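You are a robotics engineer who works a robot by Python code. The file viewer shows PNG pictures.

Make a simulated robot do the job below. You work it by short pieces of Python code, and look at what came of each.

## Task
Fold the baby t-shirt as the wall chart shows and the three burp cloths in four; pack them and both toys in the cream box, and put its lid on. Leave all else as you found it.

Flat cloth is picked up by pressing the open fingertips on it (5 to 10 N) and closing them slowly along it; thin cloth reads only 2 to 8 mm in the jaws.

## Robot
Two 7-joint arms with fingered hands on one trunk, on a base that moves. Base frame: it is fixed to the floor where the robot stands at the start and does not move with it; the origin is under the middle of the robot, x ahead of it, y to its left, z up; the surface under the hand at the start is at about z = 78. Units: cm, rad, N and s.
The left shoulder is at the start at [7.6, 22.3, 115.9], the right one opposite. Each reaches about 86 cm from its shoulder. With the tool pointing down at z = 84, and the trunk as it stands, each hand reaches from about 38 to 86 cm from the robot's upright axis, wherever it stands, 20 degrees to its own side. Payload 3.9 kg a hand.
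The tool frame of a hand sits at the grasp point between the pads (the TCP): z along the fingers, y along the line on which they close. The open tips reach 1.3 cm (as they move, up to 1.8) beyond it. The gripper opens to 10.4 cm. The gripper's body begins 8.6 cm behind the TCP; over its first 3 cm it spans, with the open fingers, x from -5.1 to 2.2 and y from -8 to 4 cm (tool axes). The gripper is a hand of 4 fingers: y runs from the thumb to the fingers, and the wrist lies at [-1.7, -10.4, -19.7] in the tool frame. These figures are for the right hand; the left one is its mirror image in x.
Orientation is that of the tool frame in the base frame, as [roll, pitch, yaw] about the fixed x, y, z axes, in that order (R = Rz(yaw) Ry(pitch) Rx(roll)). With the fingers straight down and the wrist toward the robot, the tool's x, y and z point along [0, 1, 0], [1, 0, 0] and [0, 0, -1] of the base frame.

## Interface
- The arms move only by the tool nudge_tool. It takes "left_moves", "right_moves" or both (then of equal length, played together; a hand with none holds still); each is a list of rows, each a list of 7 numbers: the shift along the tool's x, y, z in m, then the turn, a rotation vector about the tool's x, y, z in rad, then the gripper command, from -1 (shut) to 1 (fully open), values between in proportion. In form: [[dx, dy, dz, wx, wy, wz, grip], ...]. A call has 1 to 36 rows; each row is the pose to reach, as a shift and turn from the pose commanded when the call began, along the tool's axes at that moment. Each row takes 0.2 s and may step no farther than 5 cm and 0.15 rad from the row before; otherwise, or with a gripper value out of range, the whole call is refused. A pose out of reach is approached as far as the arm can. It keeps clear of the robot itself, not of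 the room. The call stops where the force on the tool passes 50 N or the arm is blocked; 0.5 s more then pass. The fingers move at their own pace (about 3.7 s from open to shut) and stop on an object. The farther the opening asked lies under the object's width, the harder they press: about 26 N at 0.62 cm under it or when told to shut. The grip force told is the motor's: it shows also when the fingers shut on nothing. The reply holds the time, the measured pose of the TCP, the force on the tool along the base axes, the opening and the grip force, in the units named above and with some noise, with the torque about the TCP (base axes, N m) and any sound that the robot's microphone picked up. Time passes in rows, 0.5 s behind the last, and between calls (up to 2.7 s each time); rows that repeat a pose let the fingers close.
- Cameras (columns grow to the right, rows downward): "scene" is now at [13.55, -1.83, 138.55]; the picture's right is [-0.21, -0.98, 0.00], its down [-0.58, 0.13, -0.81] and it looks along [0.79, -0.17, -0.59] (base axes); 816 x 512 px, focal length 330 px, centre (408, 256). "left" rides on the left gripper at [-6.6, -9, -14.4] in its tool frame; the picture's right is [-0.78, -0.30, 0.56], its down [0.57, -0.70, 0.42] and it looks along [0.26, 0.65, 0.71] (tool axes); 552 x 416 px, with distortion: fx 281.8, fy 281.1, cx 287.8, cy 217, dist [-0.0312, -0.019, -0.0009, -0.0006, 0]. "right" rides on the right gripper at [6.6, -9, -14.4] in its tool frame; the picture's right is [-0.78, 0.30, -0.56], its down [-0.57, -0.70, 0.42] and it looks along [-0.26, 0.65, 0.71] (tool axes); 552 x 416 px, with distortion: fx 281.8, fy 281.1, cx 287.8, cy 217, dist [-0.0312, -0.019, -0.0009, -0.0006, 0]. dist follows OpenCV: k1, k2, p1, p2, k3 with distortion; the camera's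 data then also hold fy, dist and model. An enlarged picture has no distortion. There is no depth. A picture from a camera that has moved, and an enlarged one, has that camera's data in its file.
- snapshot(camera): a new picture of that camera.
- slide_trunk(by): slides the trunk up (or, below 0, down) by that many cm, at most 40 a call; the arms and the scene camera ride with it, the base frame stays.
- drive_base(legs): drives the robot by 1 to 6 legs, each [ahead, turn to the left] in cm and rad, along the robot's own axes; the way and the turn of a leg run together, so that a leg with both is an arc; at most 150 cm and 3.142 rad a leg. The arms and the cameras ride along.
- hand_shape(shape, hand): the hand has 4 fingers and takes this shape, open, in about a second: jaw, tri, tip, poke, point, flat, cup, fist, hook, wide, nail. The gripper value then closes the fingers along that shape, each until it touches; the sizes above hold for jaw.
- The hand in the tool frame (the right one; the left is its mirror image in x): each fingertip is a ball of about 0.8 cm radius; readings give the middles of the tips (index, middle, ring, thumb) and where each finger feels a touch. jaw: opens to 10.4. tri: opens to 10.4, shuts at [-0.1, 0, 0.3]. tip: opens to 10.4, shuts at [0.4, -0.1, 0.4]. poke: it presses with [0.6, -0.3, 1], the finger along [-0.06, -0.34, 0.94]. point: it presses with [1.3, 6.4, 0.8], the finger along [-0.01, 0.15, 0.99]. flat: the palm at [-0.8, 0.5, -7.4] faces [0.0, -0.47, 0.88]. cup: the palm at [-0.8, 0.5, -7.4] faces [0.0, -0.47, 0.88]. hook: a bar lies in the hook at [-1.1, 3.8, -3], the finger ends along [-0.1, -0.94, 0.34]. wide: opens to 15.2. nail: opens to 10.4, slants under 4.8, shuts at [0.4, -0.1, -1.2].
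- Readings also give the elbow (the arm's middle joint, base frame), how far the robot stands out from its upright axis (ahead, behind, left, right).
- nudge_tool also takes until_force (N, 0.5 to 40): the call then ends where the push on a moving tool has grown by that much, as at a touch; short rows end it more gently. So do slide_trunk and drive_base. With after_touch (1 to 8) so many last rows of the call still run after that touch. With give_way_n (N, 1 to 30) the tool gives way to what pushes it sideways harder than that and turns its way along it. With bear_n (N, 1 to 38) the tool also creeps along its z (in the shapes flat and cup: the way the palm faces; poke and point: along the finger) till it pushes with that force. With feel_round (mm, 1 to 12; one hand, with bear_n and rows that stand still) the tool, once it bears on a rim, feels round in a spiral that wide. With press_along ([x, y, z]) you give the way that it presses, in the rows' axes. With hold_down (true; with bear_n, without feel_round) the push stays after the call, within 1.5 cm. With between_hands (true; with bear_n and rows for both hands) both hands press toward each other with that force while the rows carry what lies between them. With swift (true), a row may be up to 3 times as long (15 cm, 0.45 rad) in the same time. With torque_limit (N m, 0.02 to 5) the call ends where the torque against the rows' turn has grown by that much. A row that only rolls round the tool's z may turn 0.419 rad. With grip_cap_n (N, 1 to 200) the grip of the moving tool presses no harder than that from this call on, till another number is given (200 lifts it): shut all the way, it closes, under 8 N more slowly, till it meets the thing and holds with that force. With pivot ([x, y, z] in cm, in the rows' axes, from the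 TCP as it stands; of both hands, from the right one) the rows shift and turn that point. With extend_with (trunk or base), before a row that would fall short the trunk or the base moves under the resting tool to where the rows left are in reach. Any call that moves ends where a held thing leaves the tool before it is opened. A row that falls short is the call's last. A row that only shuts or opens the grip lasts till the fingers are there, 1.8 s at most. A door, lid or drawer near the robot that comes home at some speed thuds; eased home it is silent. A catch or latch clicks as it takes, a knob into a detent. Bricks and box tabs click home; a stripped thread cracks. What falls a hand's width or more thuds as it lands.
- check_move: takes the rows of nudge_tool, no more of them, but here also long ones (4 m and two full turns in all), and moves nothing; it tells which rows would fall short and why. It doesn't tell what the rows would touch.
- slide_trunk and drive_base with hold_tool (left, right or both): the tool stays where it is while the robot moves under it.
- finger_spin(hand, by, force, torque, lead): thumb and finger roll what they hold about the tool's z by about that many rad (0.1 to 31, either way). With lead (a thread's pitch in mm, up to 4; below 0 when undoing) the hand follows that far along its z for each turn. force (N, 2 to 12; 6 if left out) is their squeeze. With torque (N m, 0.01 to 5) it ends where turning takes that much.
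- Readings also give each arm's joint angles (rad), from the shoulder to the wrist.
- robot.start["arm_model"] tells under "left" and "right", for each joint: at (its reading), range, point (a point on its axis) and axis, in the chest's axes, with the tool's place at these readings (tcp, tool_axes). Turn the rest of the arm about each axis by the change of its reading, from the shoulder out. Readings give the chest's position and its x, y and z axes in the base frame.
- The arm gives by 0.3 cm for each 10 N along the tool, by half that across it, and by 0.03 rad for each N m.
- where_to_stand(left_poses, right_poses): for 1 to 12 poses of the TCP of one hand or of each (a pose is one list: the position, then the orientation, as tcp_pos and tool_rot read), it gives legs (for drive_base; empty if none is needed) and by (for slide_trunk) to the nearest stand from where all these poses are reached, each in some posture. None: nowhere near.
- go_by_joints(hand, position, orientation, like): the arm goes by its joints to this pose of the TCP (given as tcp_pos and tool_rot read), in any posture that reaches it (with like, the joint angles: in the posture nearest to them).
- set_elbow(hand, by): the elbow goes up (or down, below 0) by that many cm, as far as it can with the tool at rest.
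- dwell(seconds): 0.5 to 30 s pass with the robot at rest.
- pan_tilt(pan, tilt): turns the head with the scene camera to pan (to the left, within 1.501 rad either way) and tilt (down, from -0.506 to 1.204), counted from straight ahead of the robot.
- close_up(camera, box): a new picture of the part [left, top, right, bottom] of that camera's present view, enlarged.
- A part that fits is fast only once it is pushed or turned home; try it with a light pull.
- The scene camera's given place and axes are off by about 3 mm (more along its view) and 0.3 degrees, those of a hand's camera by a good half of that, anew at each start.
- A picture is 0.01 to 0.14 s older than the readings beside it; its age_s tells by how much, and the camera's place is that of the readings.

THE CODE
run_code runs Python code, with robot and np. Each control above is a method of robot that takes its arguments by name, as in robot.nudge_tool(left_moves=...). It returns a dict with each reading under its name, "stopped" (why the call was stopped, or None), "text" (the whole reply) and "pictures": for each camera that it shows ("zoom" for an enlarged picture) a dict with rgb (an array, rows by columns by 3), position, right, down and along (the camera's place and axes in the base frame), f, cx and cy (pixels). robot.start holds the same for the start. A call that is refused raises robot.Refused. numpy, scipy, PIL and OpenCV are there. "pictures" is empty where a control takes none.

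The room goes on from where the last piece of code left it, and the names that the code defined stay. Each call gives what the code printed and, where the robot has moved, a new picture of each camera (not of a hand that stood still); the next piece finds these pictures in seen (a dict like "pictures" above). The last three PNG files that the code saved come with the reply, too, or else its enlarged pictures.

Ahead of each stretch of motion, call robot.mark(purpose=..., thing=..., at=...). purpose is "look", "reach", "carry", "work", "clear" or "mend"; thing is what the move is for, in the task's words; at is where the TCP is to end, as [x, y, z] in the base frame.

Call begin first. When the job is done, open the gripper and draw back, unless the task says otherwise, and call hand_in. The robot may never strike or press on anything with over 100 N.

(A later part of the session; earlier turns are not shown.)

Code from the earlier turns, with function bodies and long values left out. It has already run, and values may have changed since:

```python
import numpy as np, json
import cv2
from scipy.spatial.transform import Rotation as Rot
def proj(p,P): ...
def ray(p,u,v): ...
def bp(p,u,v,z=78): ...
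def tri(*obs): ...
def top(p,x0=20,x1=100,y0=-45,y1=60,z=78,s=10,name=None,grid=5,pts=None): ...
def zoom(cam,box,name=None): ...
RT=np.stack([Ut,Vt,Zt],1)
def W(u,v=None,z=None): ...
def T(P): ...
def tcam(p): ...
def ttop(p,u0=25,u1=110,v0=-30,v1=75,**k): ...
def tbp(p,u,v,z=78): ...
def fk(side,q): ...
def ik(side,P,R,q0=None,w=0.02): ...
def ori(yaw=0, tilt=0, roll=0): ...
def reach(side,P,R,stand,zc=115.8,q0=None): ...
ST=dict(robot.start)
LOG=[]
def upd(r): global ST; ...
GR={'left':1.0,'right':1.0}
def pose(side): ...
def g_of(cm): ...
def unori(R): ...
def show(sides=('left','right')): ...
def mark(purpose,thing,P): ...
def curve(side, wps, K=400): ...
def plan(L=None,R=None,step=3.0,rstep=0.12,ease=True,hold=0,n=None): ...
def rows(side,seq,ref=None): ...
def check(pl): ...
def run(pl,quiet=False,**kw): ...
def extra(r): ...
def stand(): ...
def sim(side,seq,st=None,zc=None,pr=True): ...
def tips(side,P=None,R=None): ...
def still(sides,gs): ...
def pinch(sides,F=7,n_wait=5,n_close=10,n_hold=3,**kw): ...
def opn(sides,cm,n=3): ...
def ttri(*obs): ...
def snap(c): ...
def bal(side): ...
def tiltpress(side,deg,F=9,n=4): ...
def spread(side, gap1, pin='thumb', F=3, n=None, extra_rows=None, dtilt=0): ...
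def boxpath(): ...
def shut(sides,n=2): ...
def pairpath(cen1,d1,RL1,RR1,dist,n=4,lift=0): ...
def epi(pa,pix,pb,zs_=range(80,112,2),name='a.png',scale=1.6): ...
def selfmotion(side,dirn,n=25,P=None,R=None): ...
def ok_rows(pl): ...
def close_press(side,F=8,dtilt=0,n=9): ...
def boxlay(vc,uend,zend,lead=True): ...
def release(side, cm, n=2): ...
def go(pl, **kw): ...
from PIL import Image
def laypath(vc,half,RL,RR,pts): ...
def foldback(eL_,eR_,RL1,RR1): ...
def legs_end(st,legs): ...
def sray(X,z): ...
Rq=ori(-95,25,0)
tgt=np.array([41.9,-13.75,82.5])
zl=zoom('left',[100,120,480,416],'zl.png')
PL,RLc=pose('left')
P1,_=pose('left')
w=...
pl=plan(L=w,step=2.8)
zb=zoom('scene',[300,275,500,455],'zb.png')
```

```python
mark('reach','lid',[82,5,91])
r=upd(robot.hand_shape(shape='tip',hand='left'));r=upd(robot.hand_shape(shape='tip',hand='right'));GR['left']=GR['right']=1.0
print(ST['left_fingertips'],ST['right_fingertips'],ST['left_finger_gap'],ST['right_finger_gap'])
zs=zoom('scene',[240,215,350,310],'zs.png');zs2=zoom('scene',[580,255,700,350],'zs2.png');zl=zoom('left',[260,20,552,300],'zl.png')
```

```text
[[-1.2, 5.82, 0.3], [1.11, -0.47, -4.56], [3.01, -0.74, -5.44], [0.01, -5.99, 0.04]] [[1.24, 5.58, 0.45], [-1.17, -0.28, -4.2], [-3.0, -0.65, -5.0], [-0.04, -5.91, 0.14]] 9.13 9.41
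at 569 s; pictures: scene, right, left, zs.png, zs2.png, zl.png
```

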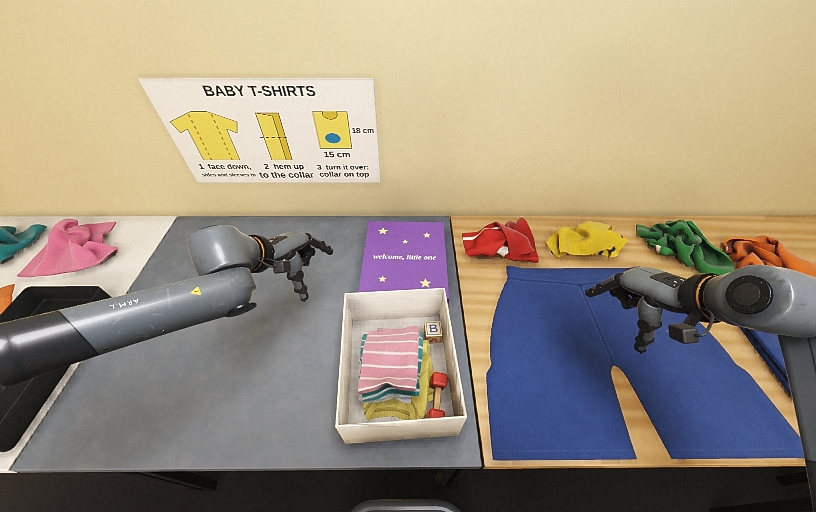

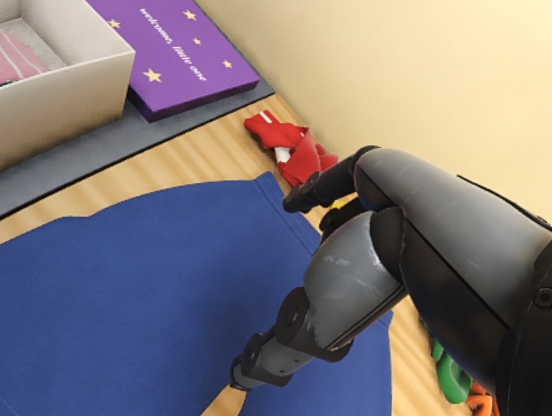

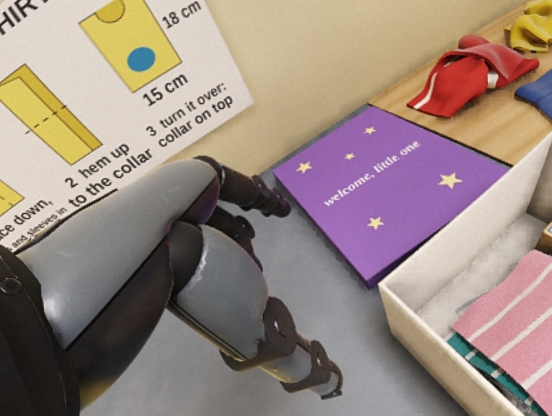

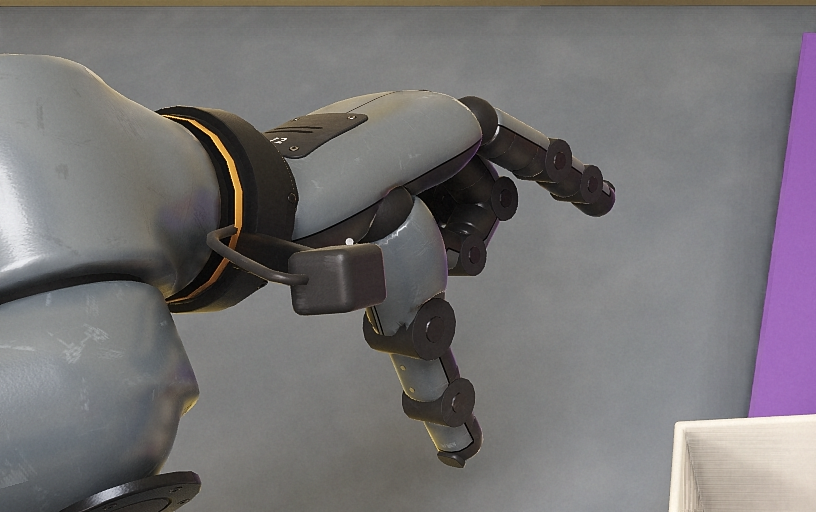

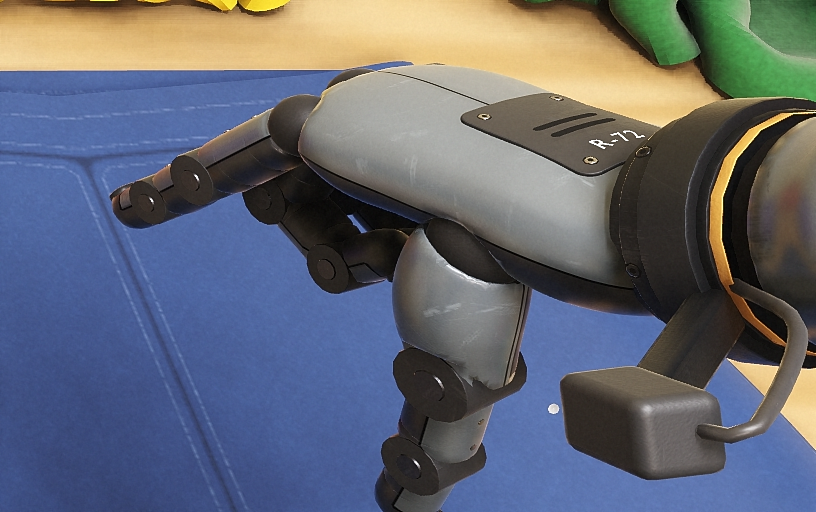

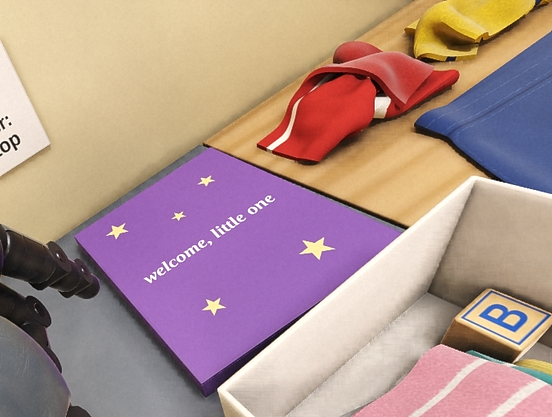

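```python
from scipy.optimize import least_squares
TIP={'left':np.array([[-1.2,5.85,0.3],[0,-5.98,0.08]]),'right':np.array([[1.2,5.85,0.3],[0,-5.98,0.08]])}
def sidepose(side,mid,yawl,roll):
    # mid: point midway between the two tip centres; the tips lie level along yawl
    e=np.array([np.cos(np.radians(yawl)),np.sin(np.radians(yawl)),0]);d=TIP[side][0]-TIP[side][1];d=d/np.linalg.norm(d)
    s=least_squares(lambda x:ori(x[0],x[1],roll)@d-e,[yawl,0]);R=ori(s.x[0],s.x[1],roll)
    return np.array(mid)-R@TIP[side].mean(0),R,s.x
print('lid by left cam: FL',tbp(zl,76,236,81.4).round(2),'NL',tbp(zl,202,382,81.4).round(2),'NL bottom',tbp(zl,206,398,78.4).round(2),'FR',tbp(zl,209,147,81.4).round(2))
PLp,RLp,x=sidepose('left',[81.7,3.55+0.8,79.9],-2,-25);print(PLp,x)
PRp,RRp,x=sidepose('right',[80.9,-20.1-0.8,79.6],-2,25);print(PRp,x)
for zc in (120,123,126):
    sim('left',[(PLp,RLp)],zc=zc)
    q,e=reach('right',PRp,RRp,stand(),zc,np.array([0.6,0.4,-0.6,1.2,0.3,-1.0,1.0]));print(zc,q.round(2),round(e,2))
Pw=PRp+[-1.5,-2.0,12.0]
q,e=reach('right',Pw,RRp,stand(),131.9,np.array([0.6,0.5,-0.6,1.3,0.3,-0.9,1.0]));print(q.round(2),e,ST['right_joint angles'])
q0=np.array(ST['right_joint angles']);st=stand();Rb=Rot.from_euler('z',st[2]).as_matrix();o_=np.array([st[0],st[1],ST['chest position'][2]])
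for s in np.linspace(0,1,7):
    p,R_,pts=fk('right',q0+(q-q0)*s);print((Rb@p+o_).round(0),(Rb@pts[5]+o_).round(0),(Rb@pts[3]+o_).round(0))
# can the present wrist posture do it all?
print(ok_rows(plan(R=[(Pw,RRp,None),(PRp+[0,0,8],RRp,None),(PRp+[-32,0,12],RRp,None),(PRp+[-32,0,5],RRp,None)]))[:300])
```

```text
lid by left cam: FL [99.82  3.07 81.4 ] NL [70.95  4.11 81.4 ] NL bottom [70.93  4.27 78.4 ] FR [ 99.57 -20.62  81.4 ]
[81.72249119  4.97683672 79.81696466] [ 3.69690742 -1.49019786]
[ 80.87871049 -21.52687869  79.51696466] [-7.69690742 -1.49019786]
left [82.  5. 80.] err 0.0 elb [ 40.  27. 107.] wr [71. 14. 97.] ext 58.2 q [ 0.9  0.7 -1.1  1.2  0.9 -0.6  1. ]
120 [ 0.62  0.4  -0.55  1.19  0.58 -0.81  0.78] 0.0
left [82.  5. 80.] err 0.0 elb [ 40.  26. 109.] wr [71. 14. 97.] ext 59.5 q [ 0.9  0.6 -1.1  1.1  0.9 -0.5  1. ]
123 [ 0.62  0.37 -0.57  1.09  0.59 -0.73  0.75] 0.0
left [82.  5. 80.] err 0.0 elb [ 40.  24. 111.] wr [71. 14. 97.] ext 60.9 q [ 0.8  0.6 -1.2  1.   1.  -0.4  1. ]
126 [ 0.64  0.33 -0.59  0.97  0.61 -0.65  0.72] 0.0
[ 0.57  0.49 -0.58  1.29  0.62 -0.81  0.81] 0.0020348016906143766 [-0.3, 0.609, 0.492, 2.051, -2.145, 1.363, 2.737]
[ 51. -45. 102.] [ 41. -49. 122.] [  9. -48. 110.]
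[ 60. -35. 110.] [ 46. -48. 121.] [ 14. -47. 108.]
[ 67. -32. 118.] [ 50. -46. 120.] [ 18. -46. 108.]
[ 75. -33. 120.] [ 56. -44. 118.] [ 23. -45. 108.]
[ 82. -34. 114.] [ 61. -41. 115.] [ 27. -44. 109.]
[ 84. -30. 103.] [ 65. -37. 112.] [ 31. -42. 110.]
[ 79. -24.  92.] [ 68. -32. 109.] [ 34. -41. 112.]
right hand would fall short: row 21, 22, 23, 24, 25, 26, 27, 28, 29 (row 21: the arm would meet the robot's body; short by 2.7 cm and 0.0 rad; another posture of the arm reaches the last pose; with extend_with the robot looks for a place from which the rows are in reach)
at 571 s; pictures: scene
```

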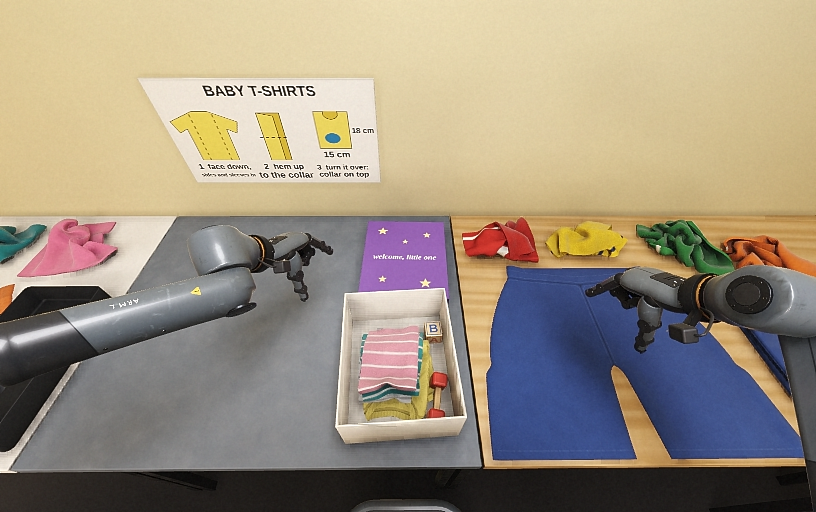

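```python
Pw=PRp+[-0.5,-1.6,12.0]
q,e=reach('right',Pw,RRp,stand(),131.9,q)
mark('reach','lid',PRp)
r=upd(robot.go_by_joints(hand='right',position=[float(a) for a in W(Pw)],orientation=[float(a) for a in Rot.from_matrix(RT@RRp).as_euler('xyz')],like=[float(a) for a in q]))
show(['right']);print(ST['right_joint angles'])
mark('reach','lid',PLp)
r=run(plan(L=[(PLp+[-0.5,1.6,12.0],RLp,None)],step=2.8))
print(ST['left_fingertips'],ST['right_fingertips'])
Lw=[(PLp+[0,0,8],RLp,None),(PLp+[0,0,10],RLp,None),(PLp+[-32,0,10],RLp,None),(PLp+[-32,0,5],RLp,None)]
Rw=[(PRp+[0,0,8],RRp,None),(PRp+[0,0,10],RRp,None),(PRp+[-32,0,10],RRp,None),(PRp+[-32,0,5],RRp,None)]
print(ok_rows(plan(L=Lw,R=Rw))[:300])
```

```text
right P [ 80.42 -23.1   91.49] ori [-7.9 -1.6 25.1] gap 9.38 gf 0.0 F [0.24 0.44 0.1 ] elb [ 35. -40. 112.]
stopped None | base [ 9.06 -7.64] -0.012 zc 131.83 t 575.4
[0.618, 0.469, -0.6, 1.22, 0.639, -0.794, 0.808]
left P [81.22  6.53 91.81] ori [  3.5  -1.5 -25. ] gap 9.13 gf 0.1 F [-0.07 -0.21  0.3 ] elb [ 39.  28. 119.]
stopped None | base [ 9.06 -7.64] -0.012 zc 131.81 t 577.7
[[-1.2, 5.82, 0.3], [1.11, -0.47, -4.56], [3.01, -0.74, -5.44], [0.01, -5.99, 0.04]] [[1.24, 5.58, 0.45], [-1.02, -0.4, -4.62], [-2.99, -0.73, -5.37], [0.01, -6.03, -0.02]]
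every row is in reach
at 578 s; pictures: scene, right, left
```

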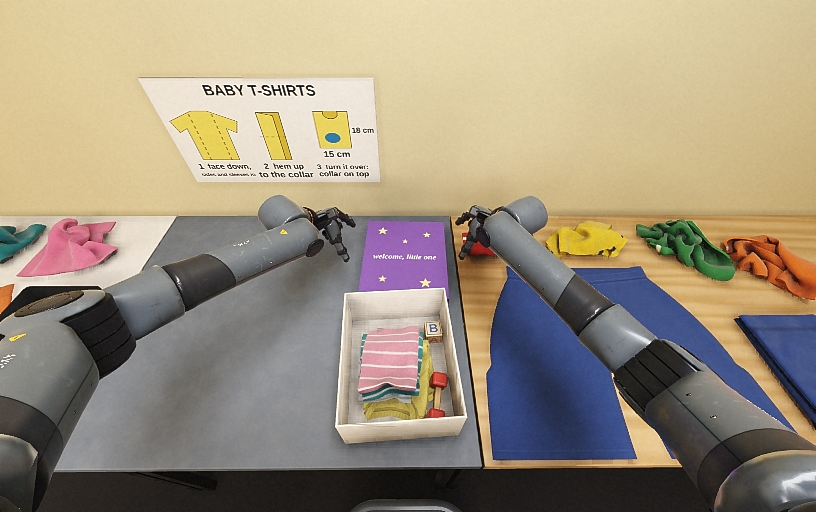

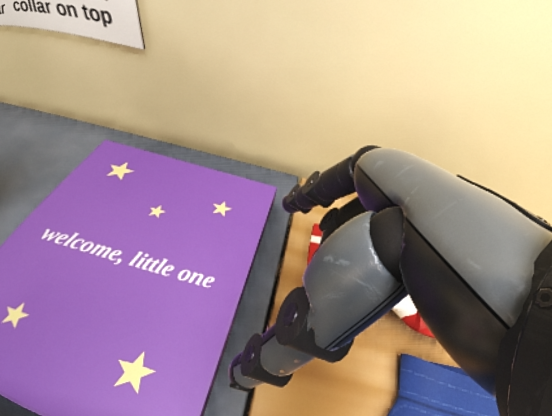

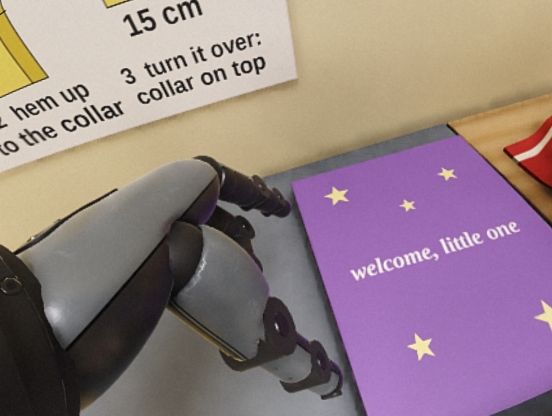

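```python
pl1=snap('left');pr1=snap('right')
print('left edge',tbp(pl1,293,182,81.4).round(2),tbp(pl1,364,415,81.4).round(2),'right edge',tbp(pr1,276,186,81.1).round(2),tbp(pr1,201,415,81.1).round(2))
mark('reach','lid',PLp)
r=upd(robot.slide_trunk(by=-9));show(['left','right'])
zs=zoom('scene',[310,190,510,320],'zs.png')
```

```text
left edge [99.74  3.02 81.4 ] [73.25  4.32 81.4 ] right edge [ 98.16 -20.49  81.1 ] [ 72.49 -19.74  81.1 ]
left P [81.18  6.62 83.  ] ori [  3.6  -1.4 -25. ] gap 9.13 gf 0.1 F [-0.15 -0.33  0.4 ] elb [ 39.  28. 110.]
right P [ 80.38 -23.19  82.59] ori [-7.9 -1.5 25.1] gap 9.38 gf 0.0 F [0.27 0.24 0.1 ] elb [ 35. -40. 103.]
stopped None | base [ 9.06 -7.64] -0.012 zc 122.86 t 582.4
at 583 s; pictures: scene, right, left, zs.png
```

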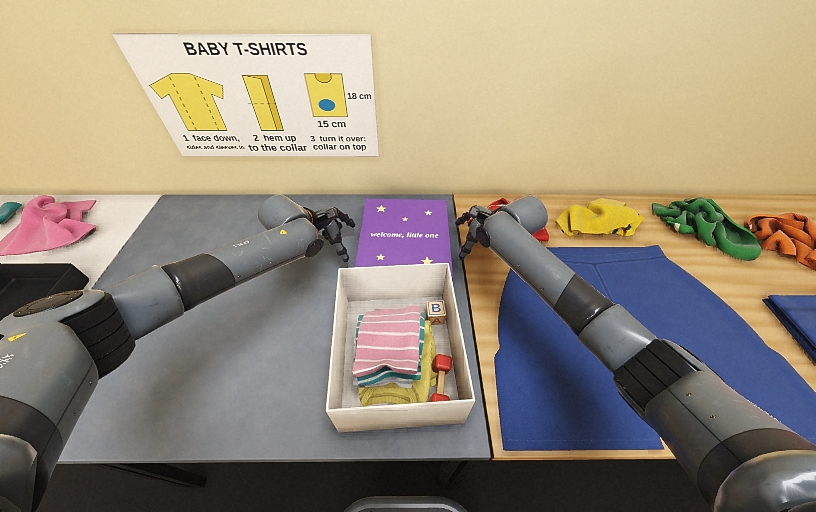

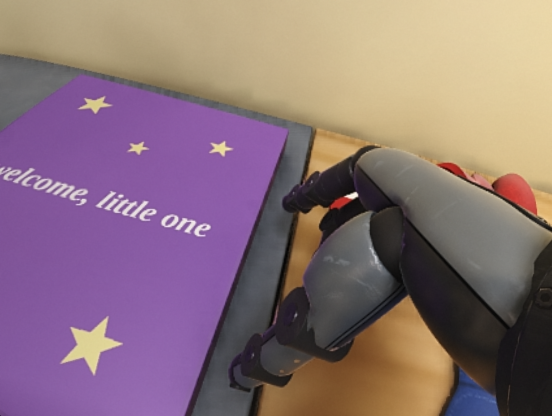

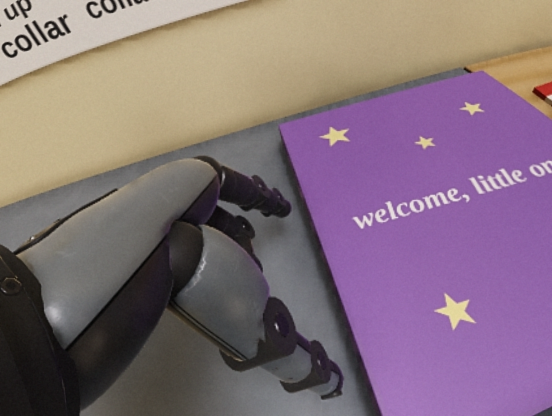

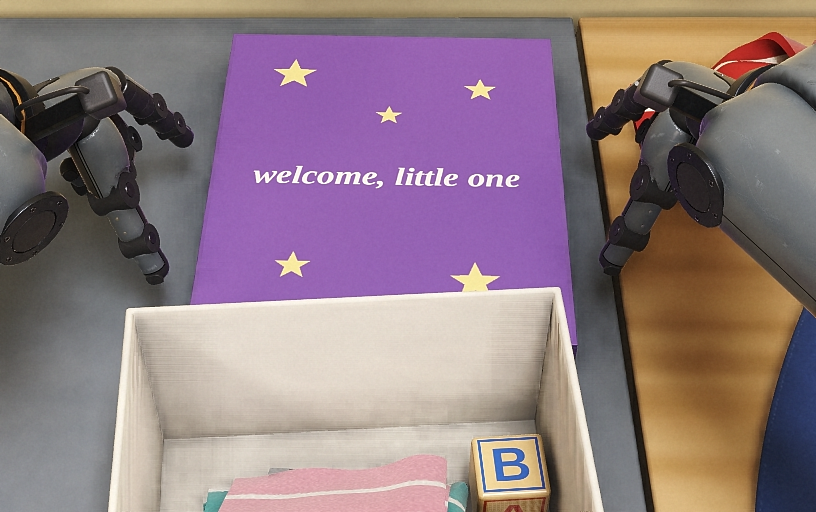

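```python
pl2=snap('left');pr2=snap('right')
def stars(p,seeds):
    im=p['rgb'].astype(float);m=((im[...,0]>170)&(im[...,1]>150)&(im[...,2]<im[...,1]+5)).astype(np.uint8);out=[]
    for x,y in seeds:
        r_=22;x0,y0=int(x-r_),int(y-r_);sub=m[max(y0,0):y+r_,max(x0,0):x+r_];n,lab,stt,cen=cv2.connectedComponentsWithStats(sub)
        k=1+np.argmin([np.hypot(*(cen[i]+[max(x0,0),max(y0,0)]-[x,y])) if stt[i,4]>8 else 99 for i in range(1,n)]);out.append(cen[k]+[max(x0,0),max(y0,0)])
    return out
a=stars(pl1,[(336,195),(407,205),(421,346)]);b=stars(pl2,[(334,135),(425,143),(454,311)])
for x,y in zip(a,b): print('L',*[np.round(v,2) for v in ttri((pl1,*x),(pl2,*y))])
a=stars(pr1,[(222,208),(157,211),(134,372)]);b=stars(pr2,[(221,148),(138,147),(92,345)])
for x,y in zip(a,b): print('R',*[np.round(v,2) for v in ttri((pr1,*x),(pr2,*y))])
for z in (81.0,81.4): print(z,'left edge',tbp(pl2,279,126,z).round(2),tbp(pl2,379,415,z).round(2),'right edge',tbp(pr2,288,129,z).round(2),tbp(pr2,186,415,z).round(2))
print(tips('left')[[0,3]].round(2),tips('right')[[0,3]].round(2))
```

```text
L [95.23 -1.56 81.37] [0.01 0.01]
L [90.68 -8.47 81.39] [0.03 0.03]
L [76.51 -2.25 81.07] [0.06 0.06]
R [ 92.41 -14.97  81.07] [0.03 0.03]
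R [89.88 -8.24 81.02] [0.02 0.02]
R [ 74.23 -13.51  80.84] [0.01 0.01]
81.0 left edge [100.19   3.23  81.  ] [72.83  4.18 81.  ] right edge [ 98.14 -20.58  81.  ] [ 72.17 -19.79  81.  ]
81.4 left edge [99.57  3.29 81.4 ] [72.83  4.22 81.4 ] right edge [ 97.55 -20.61  81.4 ] [ 72.16 -19.84  81.4 ]
[[87.07  5.77 83.09]
 [75.21  6.23 83.1 ]] [[ 86.09 -22.65  82.56]
 [ 74.41 -22.36  82.77]]
at 585 s; pictures: none, as the robot has not moved
```

```python
for s in ('left','right'): TIP[s]=np.array(ST[s+'_fingertips'])[[0,3]]
PLp,RLp,x=sidepose('left',[81.7,3.88+0.8+0.25,79.85],-1.9,-25)
PRp,RRp,x=sidepose('right',[80.9,-20.07-0.8-0.25,79.55],-1.9,25)
mark('reach','lid',PRp)
r=run(plan(L=[(PLp+[0,0.7,0.8],RLp,None),(PLp,RLp,None)],R=[(PRp+[0,-0.7,0.8],RRp,None),(PRp,RRp,None)],step=0.9),until_force=4)
if not r['stopped']:
    PL,RLc=pose('left');PR,RRc=pose('right');piv=[float(a) for a in RRc.T@((PL-PR)/2)]
    r=upd(robot.nudge_tool(**still(['left','right'],[1.0]*7),between_hands=True,bear_n=6,pivot=piv));show(['left','right']);print(r['text'][-900:])
    print(tips('left')[[0,3]].round(2),tips('right')[[0,3]].round(2))
zs=zoom('scene',[310,190,510,320],'zs.png')
```

```text
left P [81.74  5.55 79.56] ori [  4.1  -1.5 -25. ] gap 9.13 gf 0.1 F [-0.17 -0.23  0.4 ] elb [ 40.  26. 109.]
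right P [ 81.05 -21.74  79.39] ori [-7.9 -0.5 24.7] gap 9.38 gf 0.1 F [-0.05  0.3   0.2 ] elb [ 36. -38. 103.]
stopped None | base [ 9.06 -7.64] -0.012 zc 122.86 t 587.5
left P [81.72  5.18 79.58] ori [  4.2  -1.5 -24.7] gap 9.38 gf 0.0 F [0.16 6.2  0.4 ] elb [ 40.  26. 109.]
right P [ 81.05 -21.31  79.46] ori [-7.7 -0.7 24.6] gap 9.46 gf 0.0 F [-0.35 -6.33  1.6 ] elb [ 36. -38. 103.]
stopped None | base [ 9.06 -7.64] -0.012 zc 122.86 t 589.6
6.89, -33.34, 79.46]
right_tool_rot: [-3.128, -0.429, 1.279]
right_wrist_force: [-1.3, -6.2, 1.6]
right_mean force: [-0.59, -4.1, 0.79]
right_moment: [0.02, 0.17, 0.23]
right_finger_gap: 9.46
right_gripper_force: 0.0
right_shape: tip
right_fingertips: [[1.23, 5.77, 0.33], [-1.02, -0.4, -4.62], [-2.99, -0.73, -5.37], [-0.09, -5.91, 0.23]]
right_touch: [[1.8, 5.74, 0.58], -, -, [0.35, -6.24, 0.6]]
right_joint angles: [0.644, 0.387, -0.634, 1.08, 0.588, -0.7, 0.805]
right_elbow: [29.91, -42.59, 102.7]
left joints allow a turn about the tool's z of: [0.175, -1.222]
right joints allow a turn about the tool's z of: [1.222, -0.349]
trunk travel left (down, up): [-68.1, 25.9]
robot x, y, heading: [7.8, -8.92, -0.164]
stands out: [79.0, 24.0, 41.0, 38.0]
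chest position: [7.61, -9.16, 122.86]
chest axes: [[0.9862, -0.1658, 0.0], [0.1658, 0.9862, 0.0], [0.0, 0.0, 1.0]]
head pan, tilt: [0.002, 0.85]
[[87.61  4.4  79.66]
 [75.77  4.86 79.64]] [[ 86.94 -20.84  79.6 ]
 [ 75.19 -20.51  79.29]]
at 590 s; pictures: scene, right, left, zs.png
```

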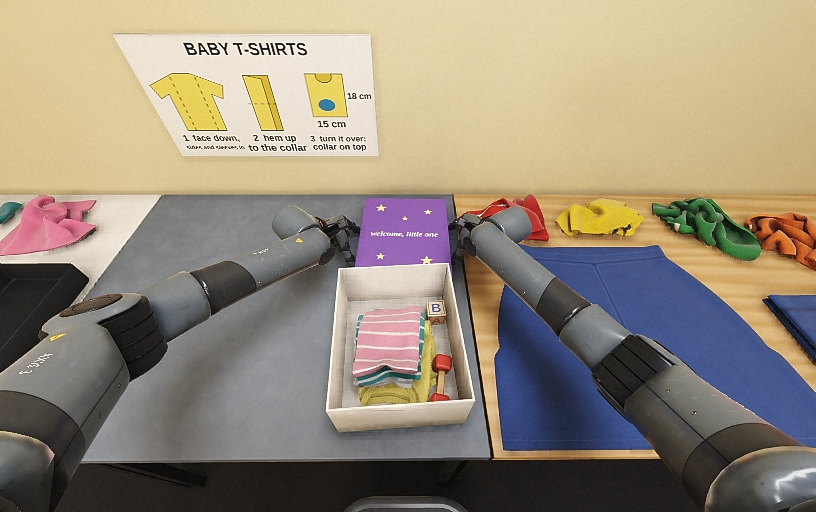

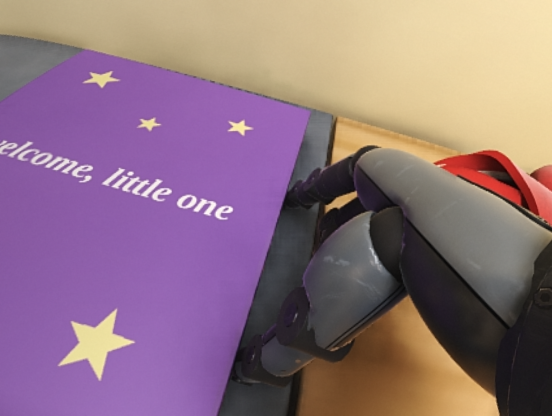

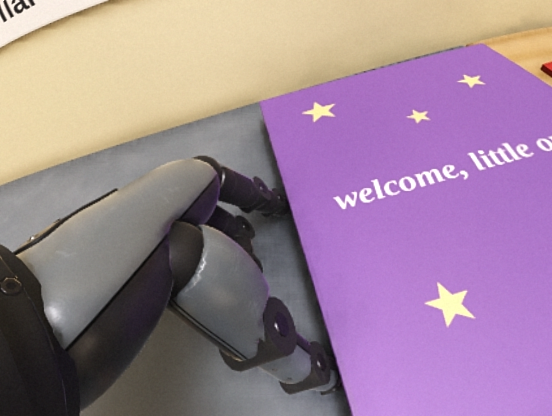

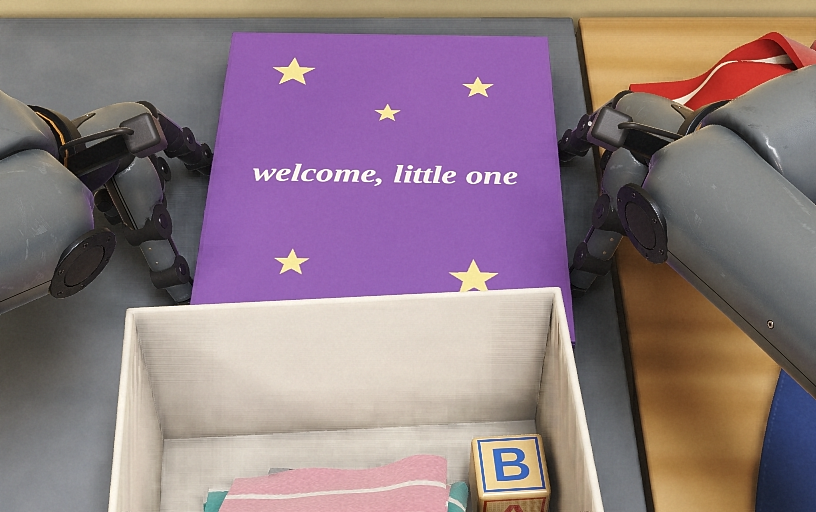

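```python
print(ST.get('left_touch'),ST.get('right_touch'))
mark('carry','lid',[49,-20.5,89])
r=upd(robot.slide_trunk(by=14));show(['left','right']);print(ST.get('left_touch'),ST.get('right_touch'))
zlid=zoom('scene',[320,190,500,300],'zlid.png');zbox=zoom('scene',[310,285,490,460],'zbox.png')
```

```text
[[-1.88, 5.75, 0.61], None, None, [-0.36, -6.41, 0.58]] [[1.8, 5.74, 0.58], None, None, [0.35, -6.24, 0.6]]
left P [81.7   5.23 93.42] ori [  3.6  -1.6 -24.5] gap 8.82 gf 0.0 F [ 0.34  8.35 -0.4 ] elb [ 40.  26. 123.]
right P [ 81.07 -21.38  93.27] ori [-7.4 -0.7 24.5] gap 9.27 gf 0.1 F [-0.13 -8.42 -0.3 ] elb [ 36. -38. 117.]
stopped None | base [ 9.06 -7.64] -0.012 zc 136.76 t 592.9
[[-1.79, 5.8, 0.57], None, None, [-0.53, -6.15, 0.85]] [[1.94, 5.86, 0.46], None, None, [0.45, -6.22, 0.87]]
at 594 s; pictures: scene, right, left, zlid.png, zbox.png
```

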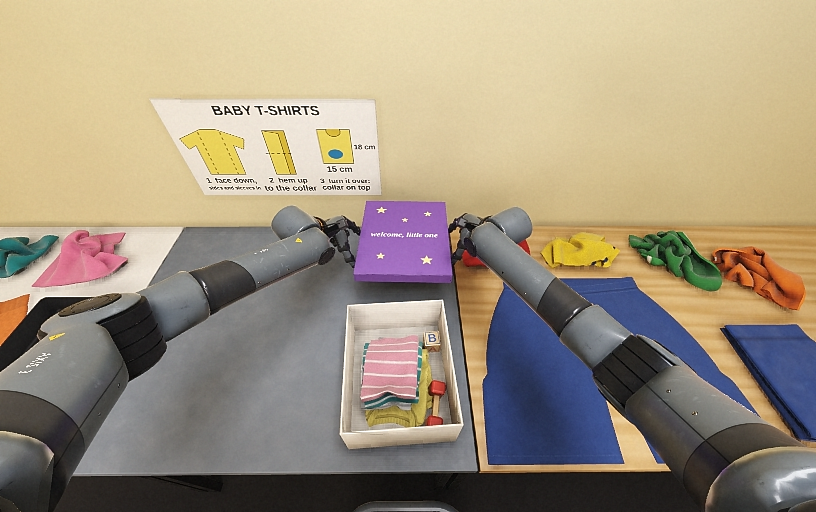

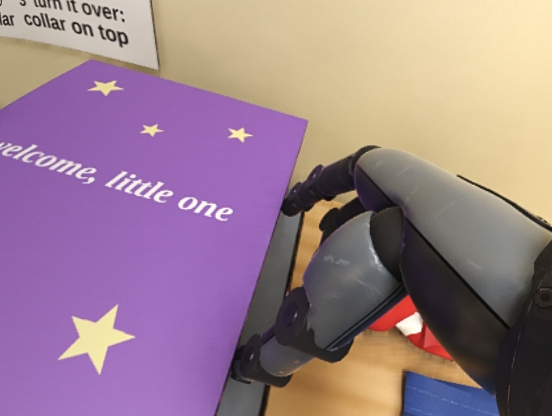

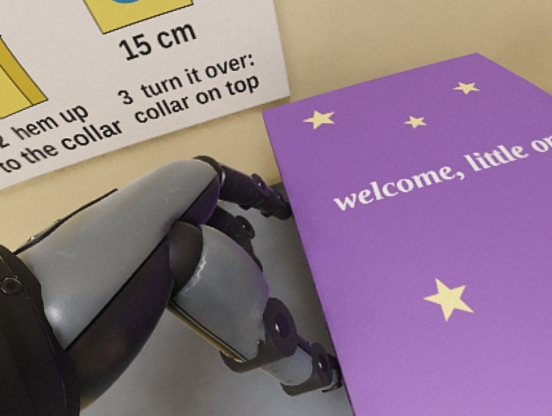

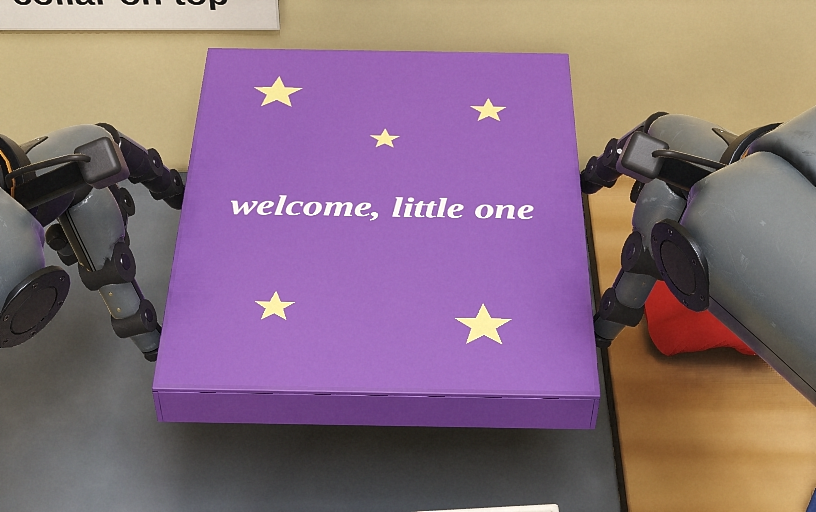

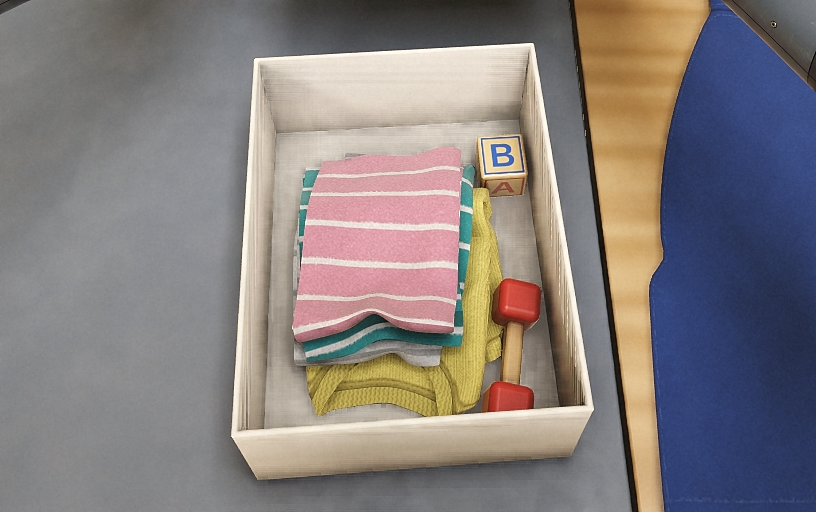

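```python
def starc(p,seeds,r_=34):
    im=p['rgb'].astype(float);a=np.clip((im[...,1]-100)/(215-100),0,1)*(im[...,2]<im[...,1]+70);out=[]
    for x,y in seeds:
        x0,y0=int(max(x-r_,0)),int(max(y-r_,0));sub=a[y0:int(y+r_),x0:int(x+r_)]
        n,lab,stt,cen=cv2.connectedComponentsWithStats((sub>0.4).astype(np.uint8))
        k=1+np.argmin([np.hypot(*(cen[i]+[x0,y0]-[x,y])) if stt[i,4]>15 else 99 for i in range(1,n)])
        m=cv2.dilate((lab==k).astype(np.uint8),np.ones((3,3)))*sub;yy,xx=np.mgrid[:m.shape[0],:m.shape[1]]
        out.append([x0+(m*xx).sum()/m.sum(),y0+(m*yy).sum()/m.sum()])
    return np.array(out)
ztab=zs
s0=starc(ztab,[(294,72),(387,113),(477,88),(292,262)]);S=np.array([tbp(ztab,*p,81.0) for p in s0]);print(S.round(2))
C0=np.array([tbp(ztab,*p,81.0) for p in [(232,32),(548,37)]]);print(C0.round(2),tbp(ztab,574.5,342,81).round(2),tbp(ztab,191,303,81).round(2))
s1=starc(zlid,[(278,93),(384,138),(488,110),(275,306),(483,325)]);print(s1.round(1))
ims=[]
ps=snap('scene')
cors=[(340,434),(462,425),(443,300),(347,304),(349,448),(456,440)]
ZC=[]
for x,y in cors:
    z_=zoom('scene',[x-12,y-8,x+12,y+8]);ZC.append(z_);im=np.ascontiguousarray(z_['rgb'][::2,::2]);ims.append(im)
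Image.fromarray(np.vstack([np.hstack(ims[:2]),np.hstack(ims[2:4]),np.hstack(ims[4:])])).save('cor.png');print(ims[0].shape,ZC[0]['f'])
```

```text
[[ 95.6   -1.12  81.  ]
 [ 91.05  -8.02  81.  ]
 [ 93.69 -14.64  81.  ]
 [ 76.91  -1.77  81.  ]]
[[100.28   3.72  81.  ]
 [ 99.37 -20.28  81.  ]] [ 70.21 -19.32  81.  ] [73.59  4.35 81.  ]
[[277.2  92.4]
 [384.2 138.4]
 [488.  110.2]
 [274.  306.3]
 [483.  325.3]]
(256, 408, 3) 5283.3
at 598 s; pictures: cor.png
```

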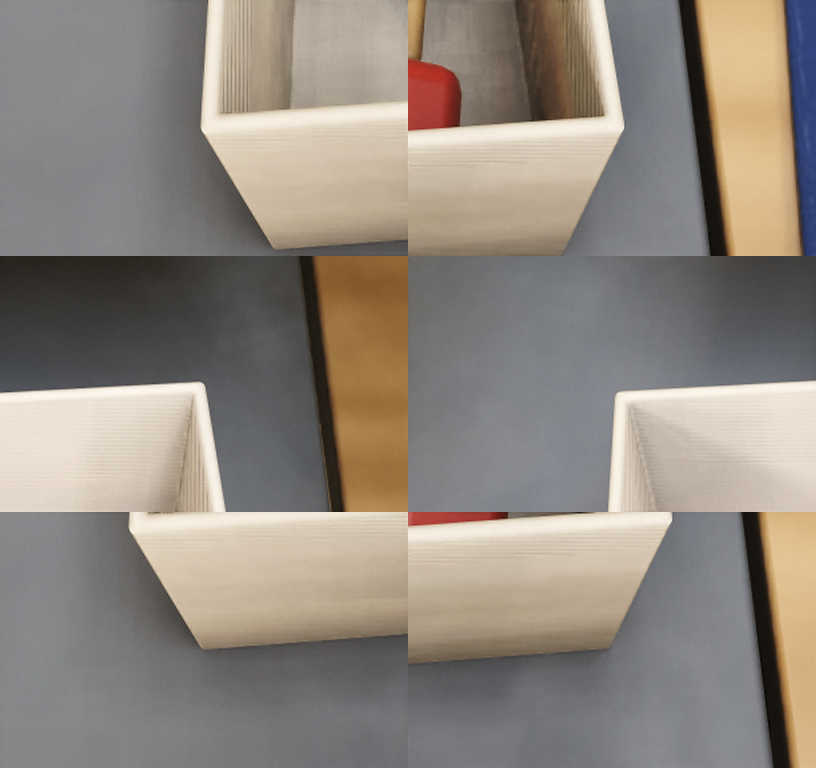

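```python
px=np.array([(201,129),(216,129),(206,126),(208,136),(202,137),(203,137)])*2+0.5
def boxpts(x):
    cu,cv_,yw,L,Wd,h=x;R=Rot.from_euler('z',yw,degrees=True).as_matrix()
    P=np.array([[-L/2,Wd/2,h-0.15],[-L/2,-Wd/2,h-0.15],[L/2-0.05,-Wd/2,h],[L/2-0.05,Wd/2,h],[-L/2,Wd/2,78.1],[-L/2,-Wd/2,78.1]])
    return P@R.T+[cu,cv_,0]
s=least_squares(lambda x:np.concatenate([proj(tcam(z_),P)-p for z_,P,p in zip(ZC,boxpts(x),px)]),[52,-6.4,3,28.2,23.1,90]);BOX=s.x;print(BOX.round(2),np.abs(s.fun).max().round(1))
# lid model (origin: centre of top), from the level picture on the table
FL,FR=C0;NR=tbp(ztab,574.5,342,81);ev=(FL-FR);Wl=np.linalg.norm(ev);ev/=Wl;eu=np.cross(ev,[0,0,1]);Ll=(FR-NR)@eu;cen0=(FL+FR)/2-eu*Ll/2;Rl0=np.c_[eu,ev,[0,0,1]]
print('lid',round(Ll,2),round(Wl,2),cen0.round(2),np.degrees(np.arctan2(eu[1],eu[0])).round(2))
MS=(S-cen0)@Rl0;print(MS.round(2))
def lidfit(p,pix,M,x0):
    f=lambda x:np.concatenate([proj(tcam(p),Rot.from_euler('xyz',x[3:],degrees=True).apply(m)+x[:3])-q for m,q in zip(M,pix)])
    s=least_squares(f,x0);return s.x,np.abs(s.fun).max()
Mc=np.array([[Ll/2,Wl/2,0],[Ll/2,-Wl/2,0],[-Ll/2,-Wl/2,0],[-Ll/2,Wl/2,0]])
x,e=lidfit(zlid,list(s1[:4])+[(208,48),(569,54),(599.5,396),(152,389)],np.vstack([MS,Mc]),[85,-8,95,0,0,-2]);print(x.round(2),round(e,2))
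x2,e=lidfit(zlid,list(s1[:4]),MS,[85,-8,95,0,0,-2]);print(x2.round(2),round(e,2))
R_=Rot.from_euler('xyz',x[3:],degrees=True)
for h in (2.8,3.0,3.2): print(h,[proj(tcam(zlid),R_.apply(m+[0,0,-h])+x[:3]).round(1) for m in Mc[2:]])
pl3=snap('left');pr3=snap('right')
for nm,p0,p1,sd0,sd1,idx in [('L',pl2,pl3,[(334,135),(425,143),(471,108),(454,311)],[(319,118),(414,121),(466,88),(448,298)],[0,1,2,3]),('R',pr2,pr3,[(95,104),(138,147),(221,148)],[(105,87),(151,130),(239,134)],[0,1,2])]:
    M=MS[idx];a=list(stars(p0,sd0));b=list(stars(p1,sd1))
    if nm=='R':
        m5=(tbp(zlid,*s1[4],0)-tcam(zlid)['position']);cam=tcam(zlid)['position'];n=R_.apply([0,0,1]);X5=cam+m5*((x[:3]-cam)@n)/(m5@n);M5=R_.inv().apply(X5-x[:3]);M=np.vstack([M,M5]);a+=stars(p0,[(92,345)]);b+=stars(p1,[(96,339)])
    xa,ea=lidfit(p0,a,M,[85,-8,81,0,0,-2]);xb,eb=lidfit(p1,b,M,[85,-8,95,0,0,-2]);print(nm,xa.round(2),round(ea,1),xb.round(2),round(eb,1))
```

```text
[51.94 -6.42  3.05 27.9  22.96 90.82] 2.9
lid 29.18 24.02 [85.25 -7.73 81.  ] -2.17
[[10.09  6.99  0.  ]
 [ 5.81 -0.07  0.  ]
 [ 8.7  -6.59  0.  ]
 [-8.56  5.64  0.  ]]
[85.72 -7.85 94.37  0.17  0.91 -1.86] 3.05
[ 8.564e+01 -7.750e+00  9.447e+01 -3.000e-02  1.020e+00 -2.320e+00] 0.06
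2.8 [array([593.6, 428.2]), array([156. , 420.6])]
3.0 [array([593.2, 430.4]), array([156.4, 422.8])]
3.2 [array([592.9, 432.7]), array([156.8, 425. ])]
L [84.75 -8.13 81.42 -0.54 -0.65 -2.13] 0.2 [85.42 -8.13 94.15 -0.54  4.96 -2.  ] 0.1
R [84.07 -8.05 81.09  0.62  0.38 -1.94] 0.5 [ 8.469e+01 -7.900e+00  9.385e+01 -9.000e-02  5.740e+00 -2.370e+00] 0.3
at 600 s; pictures: none, as the robot has not moved
```

```python
pl4=snap('left');pr4=snap('right');zlid2=zoom('scene',[320,190,500,300],'zlid.png')
Image.fromarray(pl4['rgb']).save('l.png');Image.fromarray(pl3['rgb']).save('l3.png')
print(stars(pl3,[(319,118),(414,121),(466,88),(448,298)]))
try: print(stars(pl4,[(319,125),(414,128),(466,95),(448,298)]))
except Exception as e: print(e)
```

```text
[array([322.0245098 , 128.49019608]), array([414.65555556, 129.82222222]), array([464.43809524,  97.2952381 ]), array([446.71201158, 297.13458755])]
[array([321.8872549 , 128.58333333]), array([414.37777778, 129.87777778]), array([464.31067961,  97.36893204]), array([446.81751825, 296.95766423])]
at 603 s; pictures: zlid.png, l.png, l3.png
```

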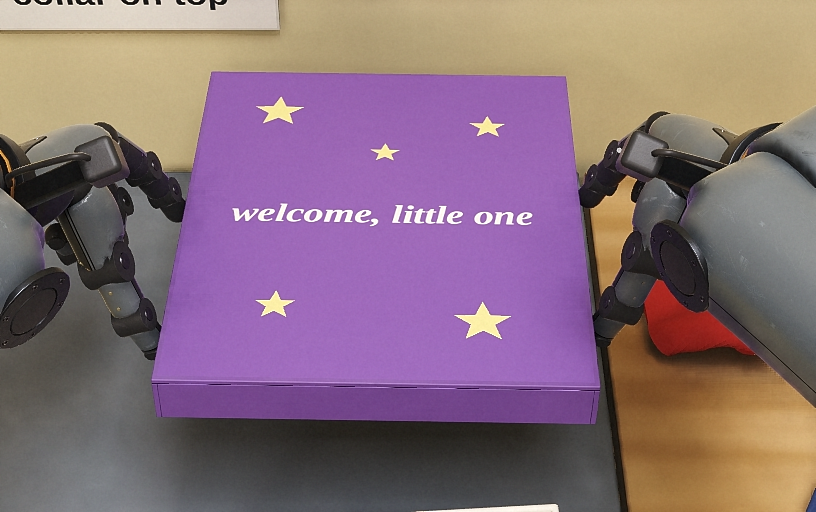

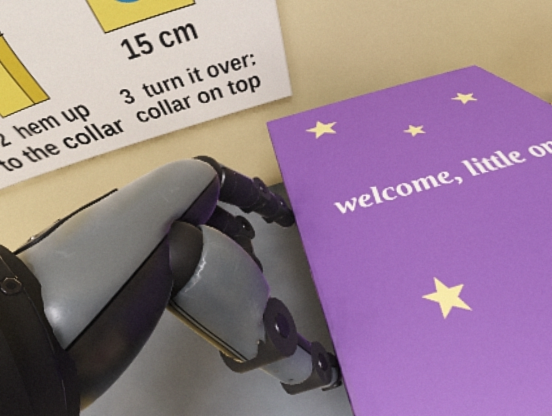

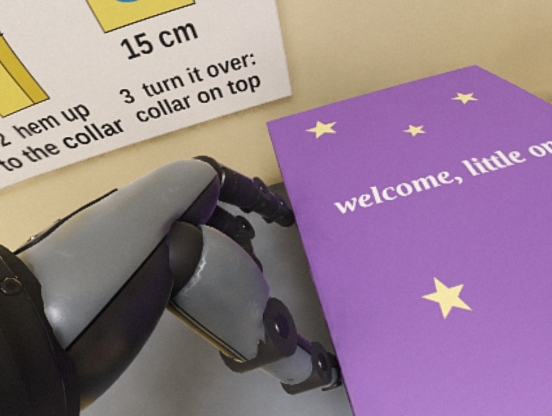

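```python
r=upd(robot.snapshot(camera='scene'));show(['left','right'])
for s in ('left','right'): print(ST.get(s+'_touch'),ST[s+'_fingertips'],ST[s+'_moment'])
s2=starc(zlid2,[(280,111),(385,152),(487,126),(275,304),(483,322)])
x,e=lidfit(zlid2,list(s2[:4]),MS,[85,-8,95,0,0,-2]);print(x.round(2),round(e,2))
R_=Rot.from_euler('xyz',x[3:],degrees=True);cam=tcam(zlid2)['position'];n=R_.apply([0,0,1])
def onlid(p,px,py,x):
    R_=Rot.from_euler('xyz',x[3:],degrees=True);cam=tcam(p)['position'];n=R_.apply([0,0,1]);d=tbp(p,px,py,0)-cam
    return R_.inv().apply(cam+d*((x[:3]-cam)@n)/(d@n)-x[:3])
print('star5',onlid(zlid2,*s2[4],x).round(2),onlid(zlid,*s1[4],x2).round(2))
print('corners',[onlid(zlid2,a,b,x).round(2) for a,b in [(212,71.5),(566,76.5),(599.5,387),(152,380)]])
print('corners1',[onlid(zlid,a,b,x2).round(2) for a,b in [(208,48),(569,54),(599.5,396),(152,389)]])
```

```text
Traceback (most recent call last):
  File "code207", line 1, in <module>
    r=upd(robot.snapshot(camera='scene'));show(['left','right'])
                                          ~~~~^^^^^^^^^^^^^^^^^^
  File "code6", line 18, in show
    P,R=pose(s)
        ~~~~^^^
  File "code6", line 10, in pose
    return np.array(ST[side+'_tcp_pos'])@RT, RT.T@Rot.from_euler('xyz',ST[side+'_tool_rot']).as_matrix()
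                    ~~^^^^^^^^^^^^^^^^^
KeyError: 'left_tcp_pos'
at 605 s; pictures: none, as the robot has not moved
```

```python
print(LOG[-1].keys());LOG.pop();ST=LOG[-1];show(['left','right'])
s2=starc(zlid2,[(280,111),(385,152),(487,126),(275,304),(483,322)])
x,e=lidfit(zlid2,list(s2[:4]),MS,[85,-8,95,0,0,-2]);print(x.round(2),round(e,2))
def onlid(p,px,py,x):
    R_=Rot.from_euler('xyz',x[3:],degrees=True);cam=tcam(p)['position'];n=R_.apply([0,0,1]);d=tbp(p,px,py,0)-cam
    return R_.inv().apply(cam+d*((x[:3]-cam)@n)/(d@n)-x[:3])
print('star5',onlid(zlid2,*s2[4],x).round(2),onlid(zlid,*s1[4],x2).round(2))
print('corners',[onlid(zlid2,a,b,x).round(2) for a,b in [(212,71.5),(566,76.5),(599.5,387),(152,380)]])
print('corners1',[onlid(zlid,a,b,x2).round(2) for a,b in [(208,48),(569,54),(599.5,396),(152,389)]])
print(ST['left_fingertips'],ST['right_fingertips'])
```

```text
dict_keys(['stopped', 'text', 'taken'])
left P [81.7   5.23 93.42] ori [  3.6  -1.6 -24.5] gap 8.82 gf 0.0 F [ 0.34  8.35 -0.4 ] elb [ 40.  26. 123.]
right P [ 81.07 -21.38  93.27] ori [-7.4 -0.7 24.5] gap 9.27 gf 0.1 F [-0.13 -8.42 -0.3 ] elb [ 36. -38. 117.]
stopped None | base [ 9.06 -7.64] -0.012 zc 136.76 t 592.9
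[85.87 -7.75 93.64 -0.21  5.94 -2.33] 0.08
star5 [-9.67 -6.06 -0.  ] [-9.66 -6.08  0.  ]
corners [array([14.54, 11.92,  0.  ]), array([ 14.57, -12.01,   0.  ]), array([-14.56, -12.21,   0.  ]), array([-14.68,  11.64,  -0.  ])]
corners1 [array([14.56, 11.98,  0.  ]), array([ 14.58, -12.03,  -0.  ]), array([-14.52, -12.23,   0.  ]), array([-14.7 ,  11.66,   0.  ])]
[[-1.2, 5.82, 0.3], [1.11, -0.47, -4.56], [3.01, -0.74, -5.44], [-0.11, -5.78, 0.08]] [[1.23, 5.95, 0.25], [-1.02, -0.4, -4.62], [-2.99, -0.73, -5.37], [-0.05, -5.63, 0.19]]
at 605 s; pictures: none, as the robot has not moved
```

```python
cs_=np.array([[14.55,11.95],[14.575,-12.02],[-14.54,-12.22],[-14.69,11.65]]);c_=cs_.mean(0);a_=np.radians(0.4)
M5=np.array([-9.665,-6.07,0]);Rz=Rot.from_euler('z',-a_)
MS5=Rz.apply(np.vstack([MS,M5])-[c_[0],c_[1],0]);print(Rz.apply(np.c_[cs_-c_,np.zeros(4)]).round(2))
xl,e=lidfit(zlid2,list(s2),MS5,[85,-8,95,0,0,-2]);print(xl.round(2),round(e,2))
def lidplan(x0,goals,step=2.0,**kw):
    R0l=Rot.from_euler('xyz',x0[3:],degrees=True);W_={'left':[],'right':[]}
    for g in goals:
        dR=Rot.from_euler('xyz',g[3:],degrees=True)*R0l.inv()
        for s,off in (('left',np.array([0.5,0.3,-0.4])),('right',np.array([1.2,0.1,-0.1]))):
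            P,R=pose(s);W_[s].append((dR.apply(P+off-x0[:3])+np.array(g[:3])-off,dR.as_matrix()@R,None))
    return plan(L=W_['left'],R=W_['right'],step=step,**kw)
goals=[np.array([81,-7.7,96.0,0,0.5,-1.2]),np.array([66,-7.0,96.6,0,0,1.2]),np.array([52.1,-6.41,96.2,0,0,3.05])]
pl=lidplan(xl,goals,step=1.7);print(len(pl['left']),ok_rows(pl));print([round(float(np.linalg.norm(a[0]-b[0])),2) for a,b in zip(pl['left'],pl['right'])])
mark('carry','lid',pl['right'][-1][0])
r=run(pl,between_hands=True,bear_n=7)
for s in ('left','right'): print(ST.get(s+'_touch'),ST[s+'_fingertips'])
```

```text
[[ 14.66  12.01   0.  ]
 [ 14.52 -11.96   0.  ]
 [-14.6  -11.96   0.  ]
 [-14.58  11.91   0.  ]]
[85.86 -7.91 93.62 -0.18  5.93 -1.94] 0.08
23 every row is in reach
[26.62, 26.62, 26.61, 26.61, 26.61, 26.6, 26.6, 26.6, 26.59, 26.59, 26.59, 26.59, 26.58, 26.58, 26.58, 26.58, 26.57, 26.57, 26.57, 26.57, 26.56, 26.56, 26.56]
left P [46.92  6.33 95.76] ori [  8.4   4.7 -25.2] gap 8.74 gf 0.2 F [-0.19  7.86  0.7 ] elb [  9.  37. 120.]
right P [ 48.57 -20.05  95.44] ori [-2.8  5.6 24.9] gap 8.71 gf 0.1 F [ 0.52 -8.01 -0.6 ] elb [  5. -45. 114.]
stopped None | base [ 9.06 -7.64] -0.012 zc 136.77 t 612.2
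[None, None, None, [-0.6, -5.58, 0.45]] [[-1.2, 5.82, 0.3], [1.11, -0.47, -4.56], [3.01, -0.74, -5.44], [0.03, -5.55, 0.11]]
[None, None, None, [0.61, -5.93, 0.58]] [[1.15, 5.82, 0.29], [-1.02, -0.4, -4.62], [-2.99, -0.73, -5.37], [0.17, -5.63, 0.12]]
at 612 s; pictures: scene, right, left
```

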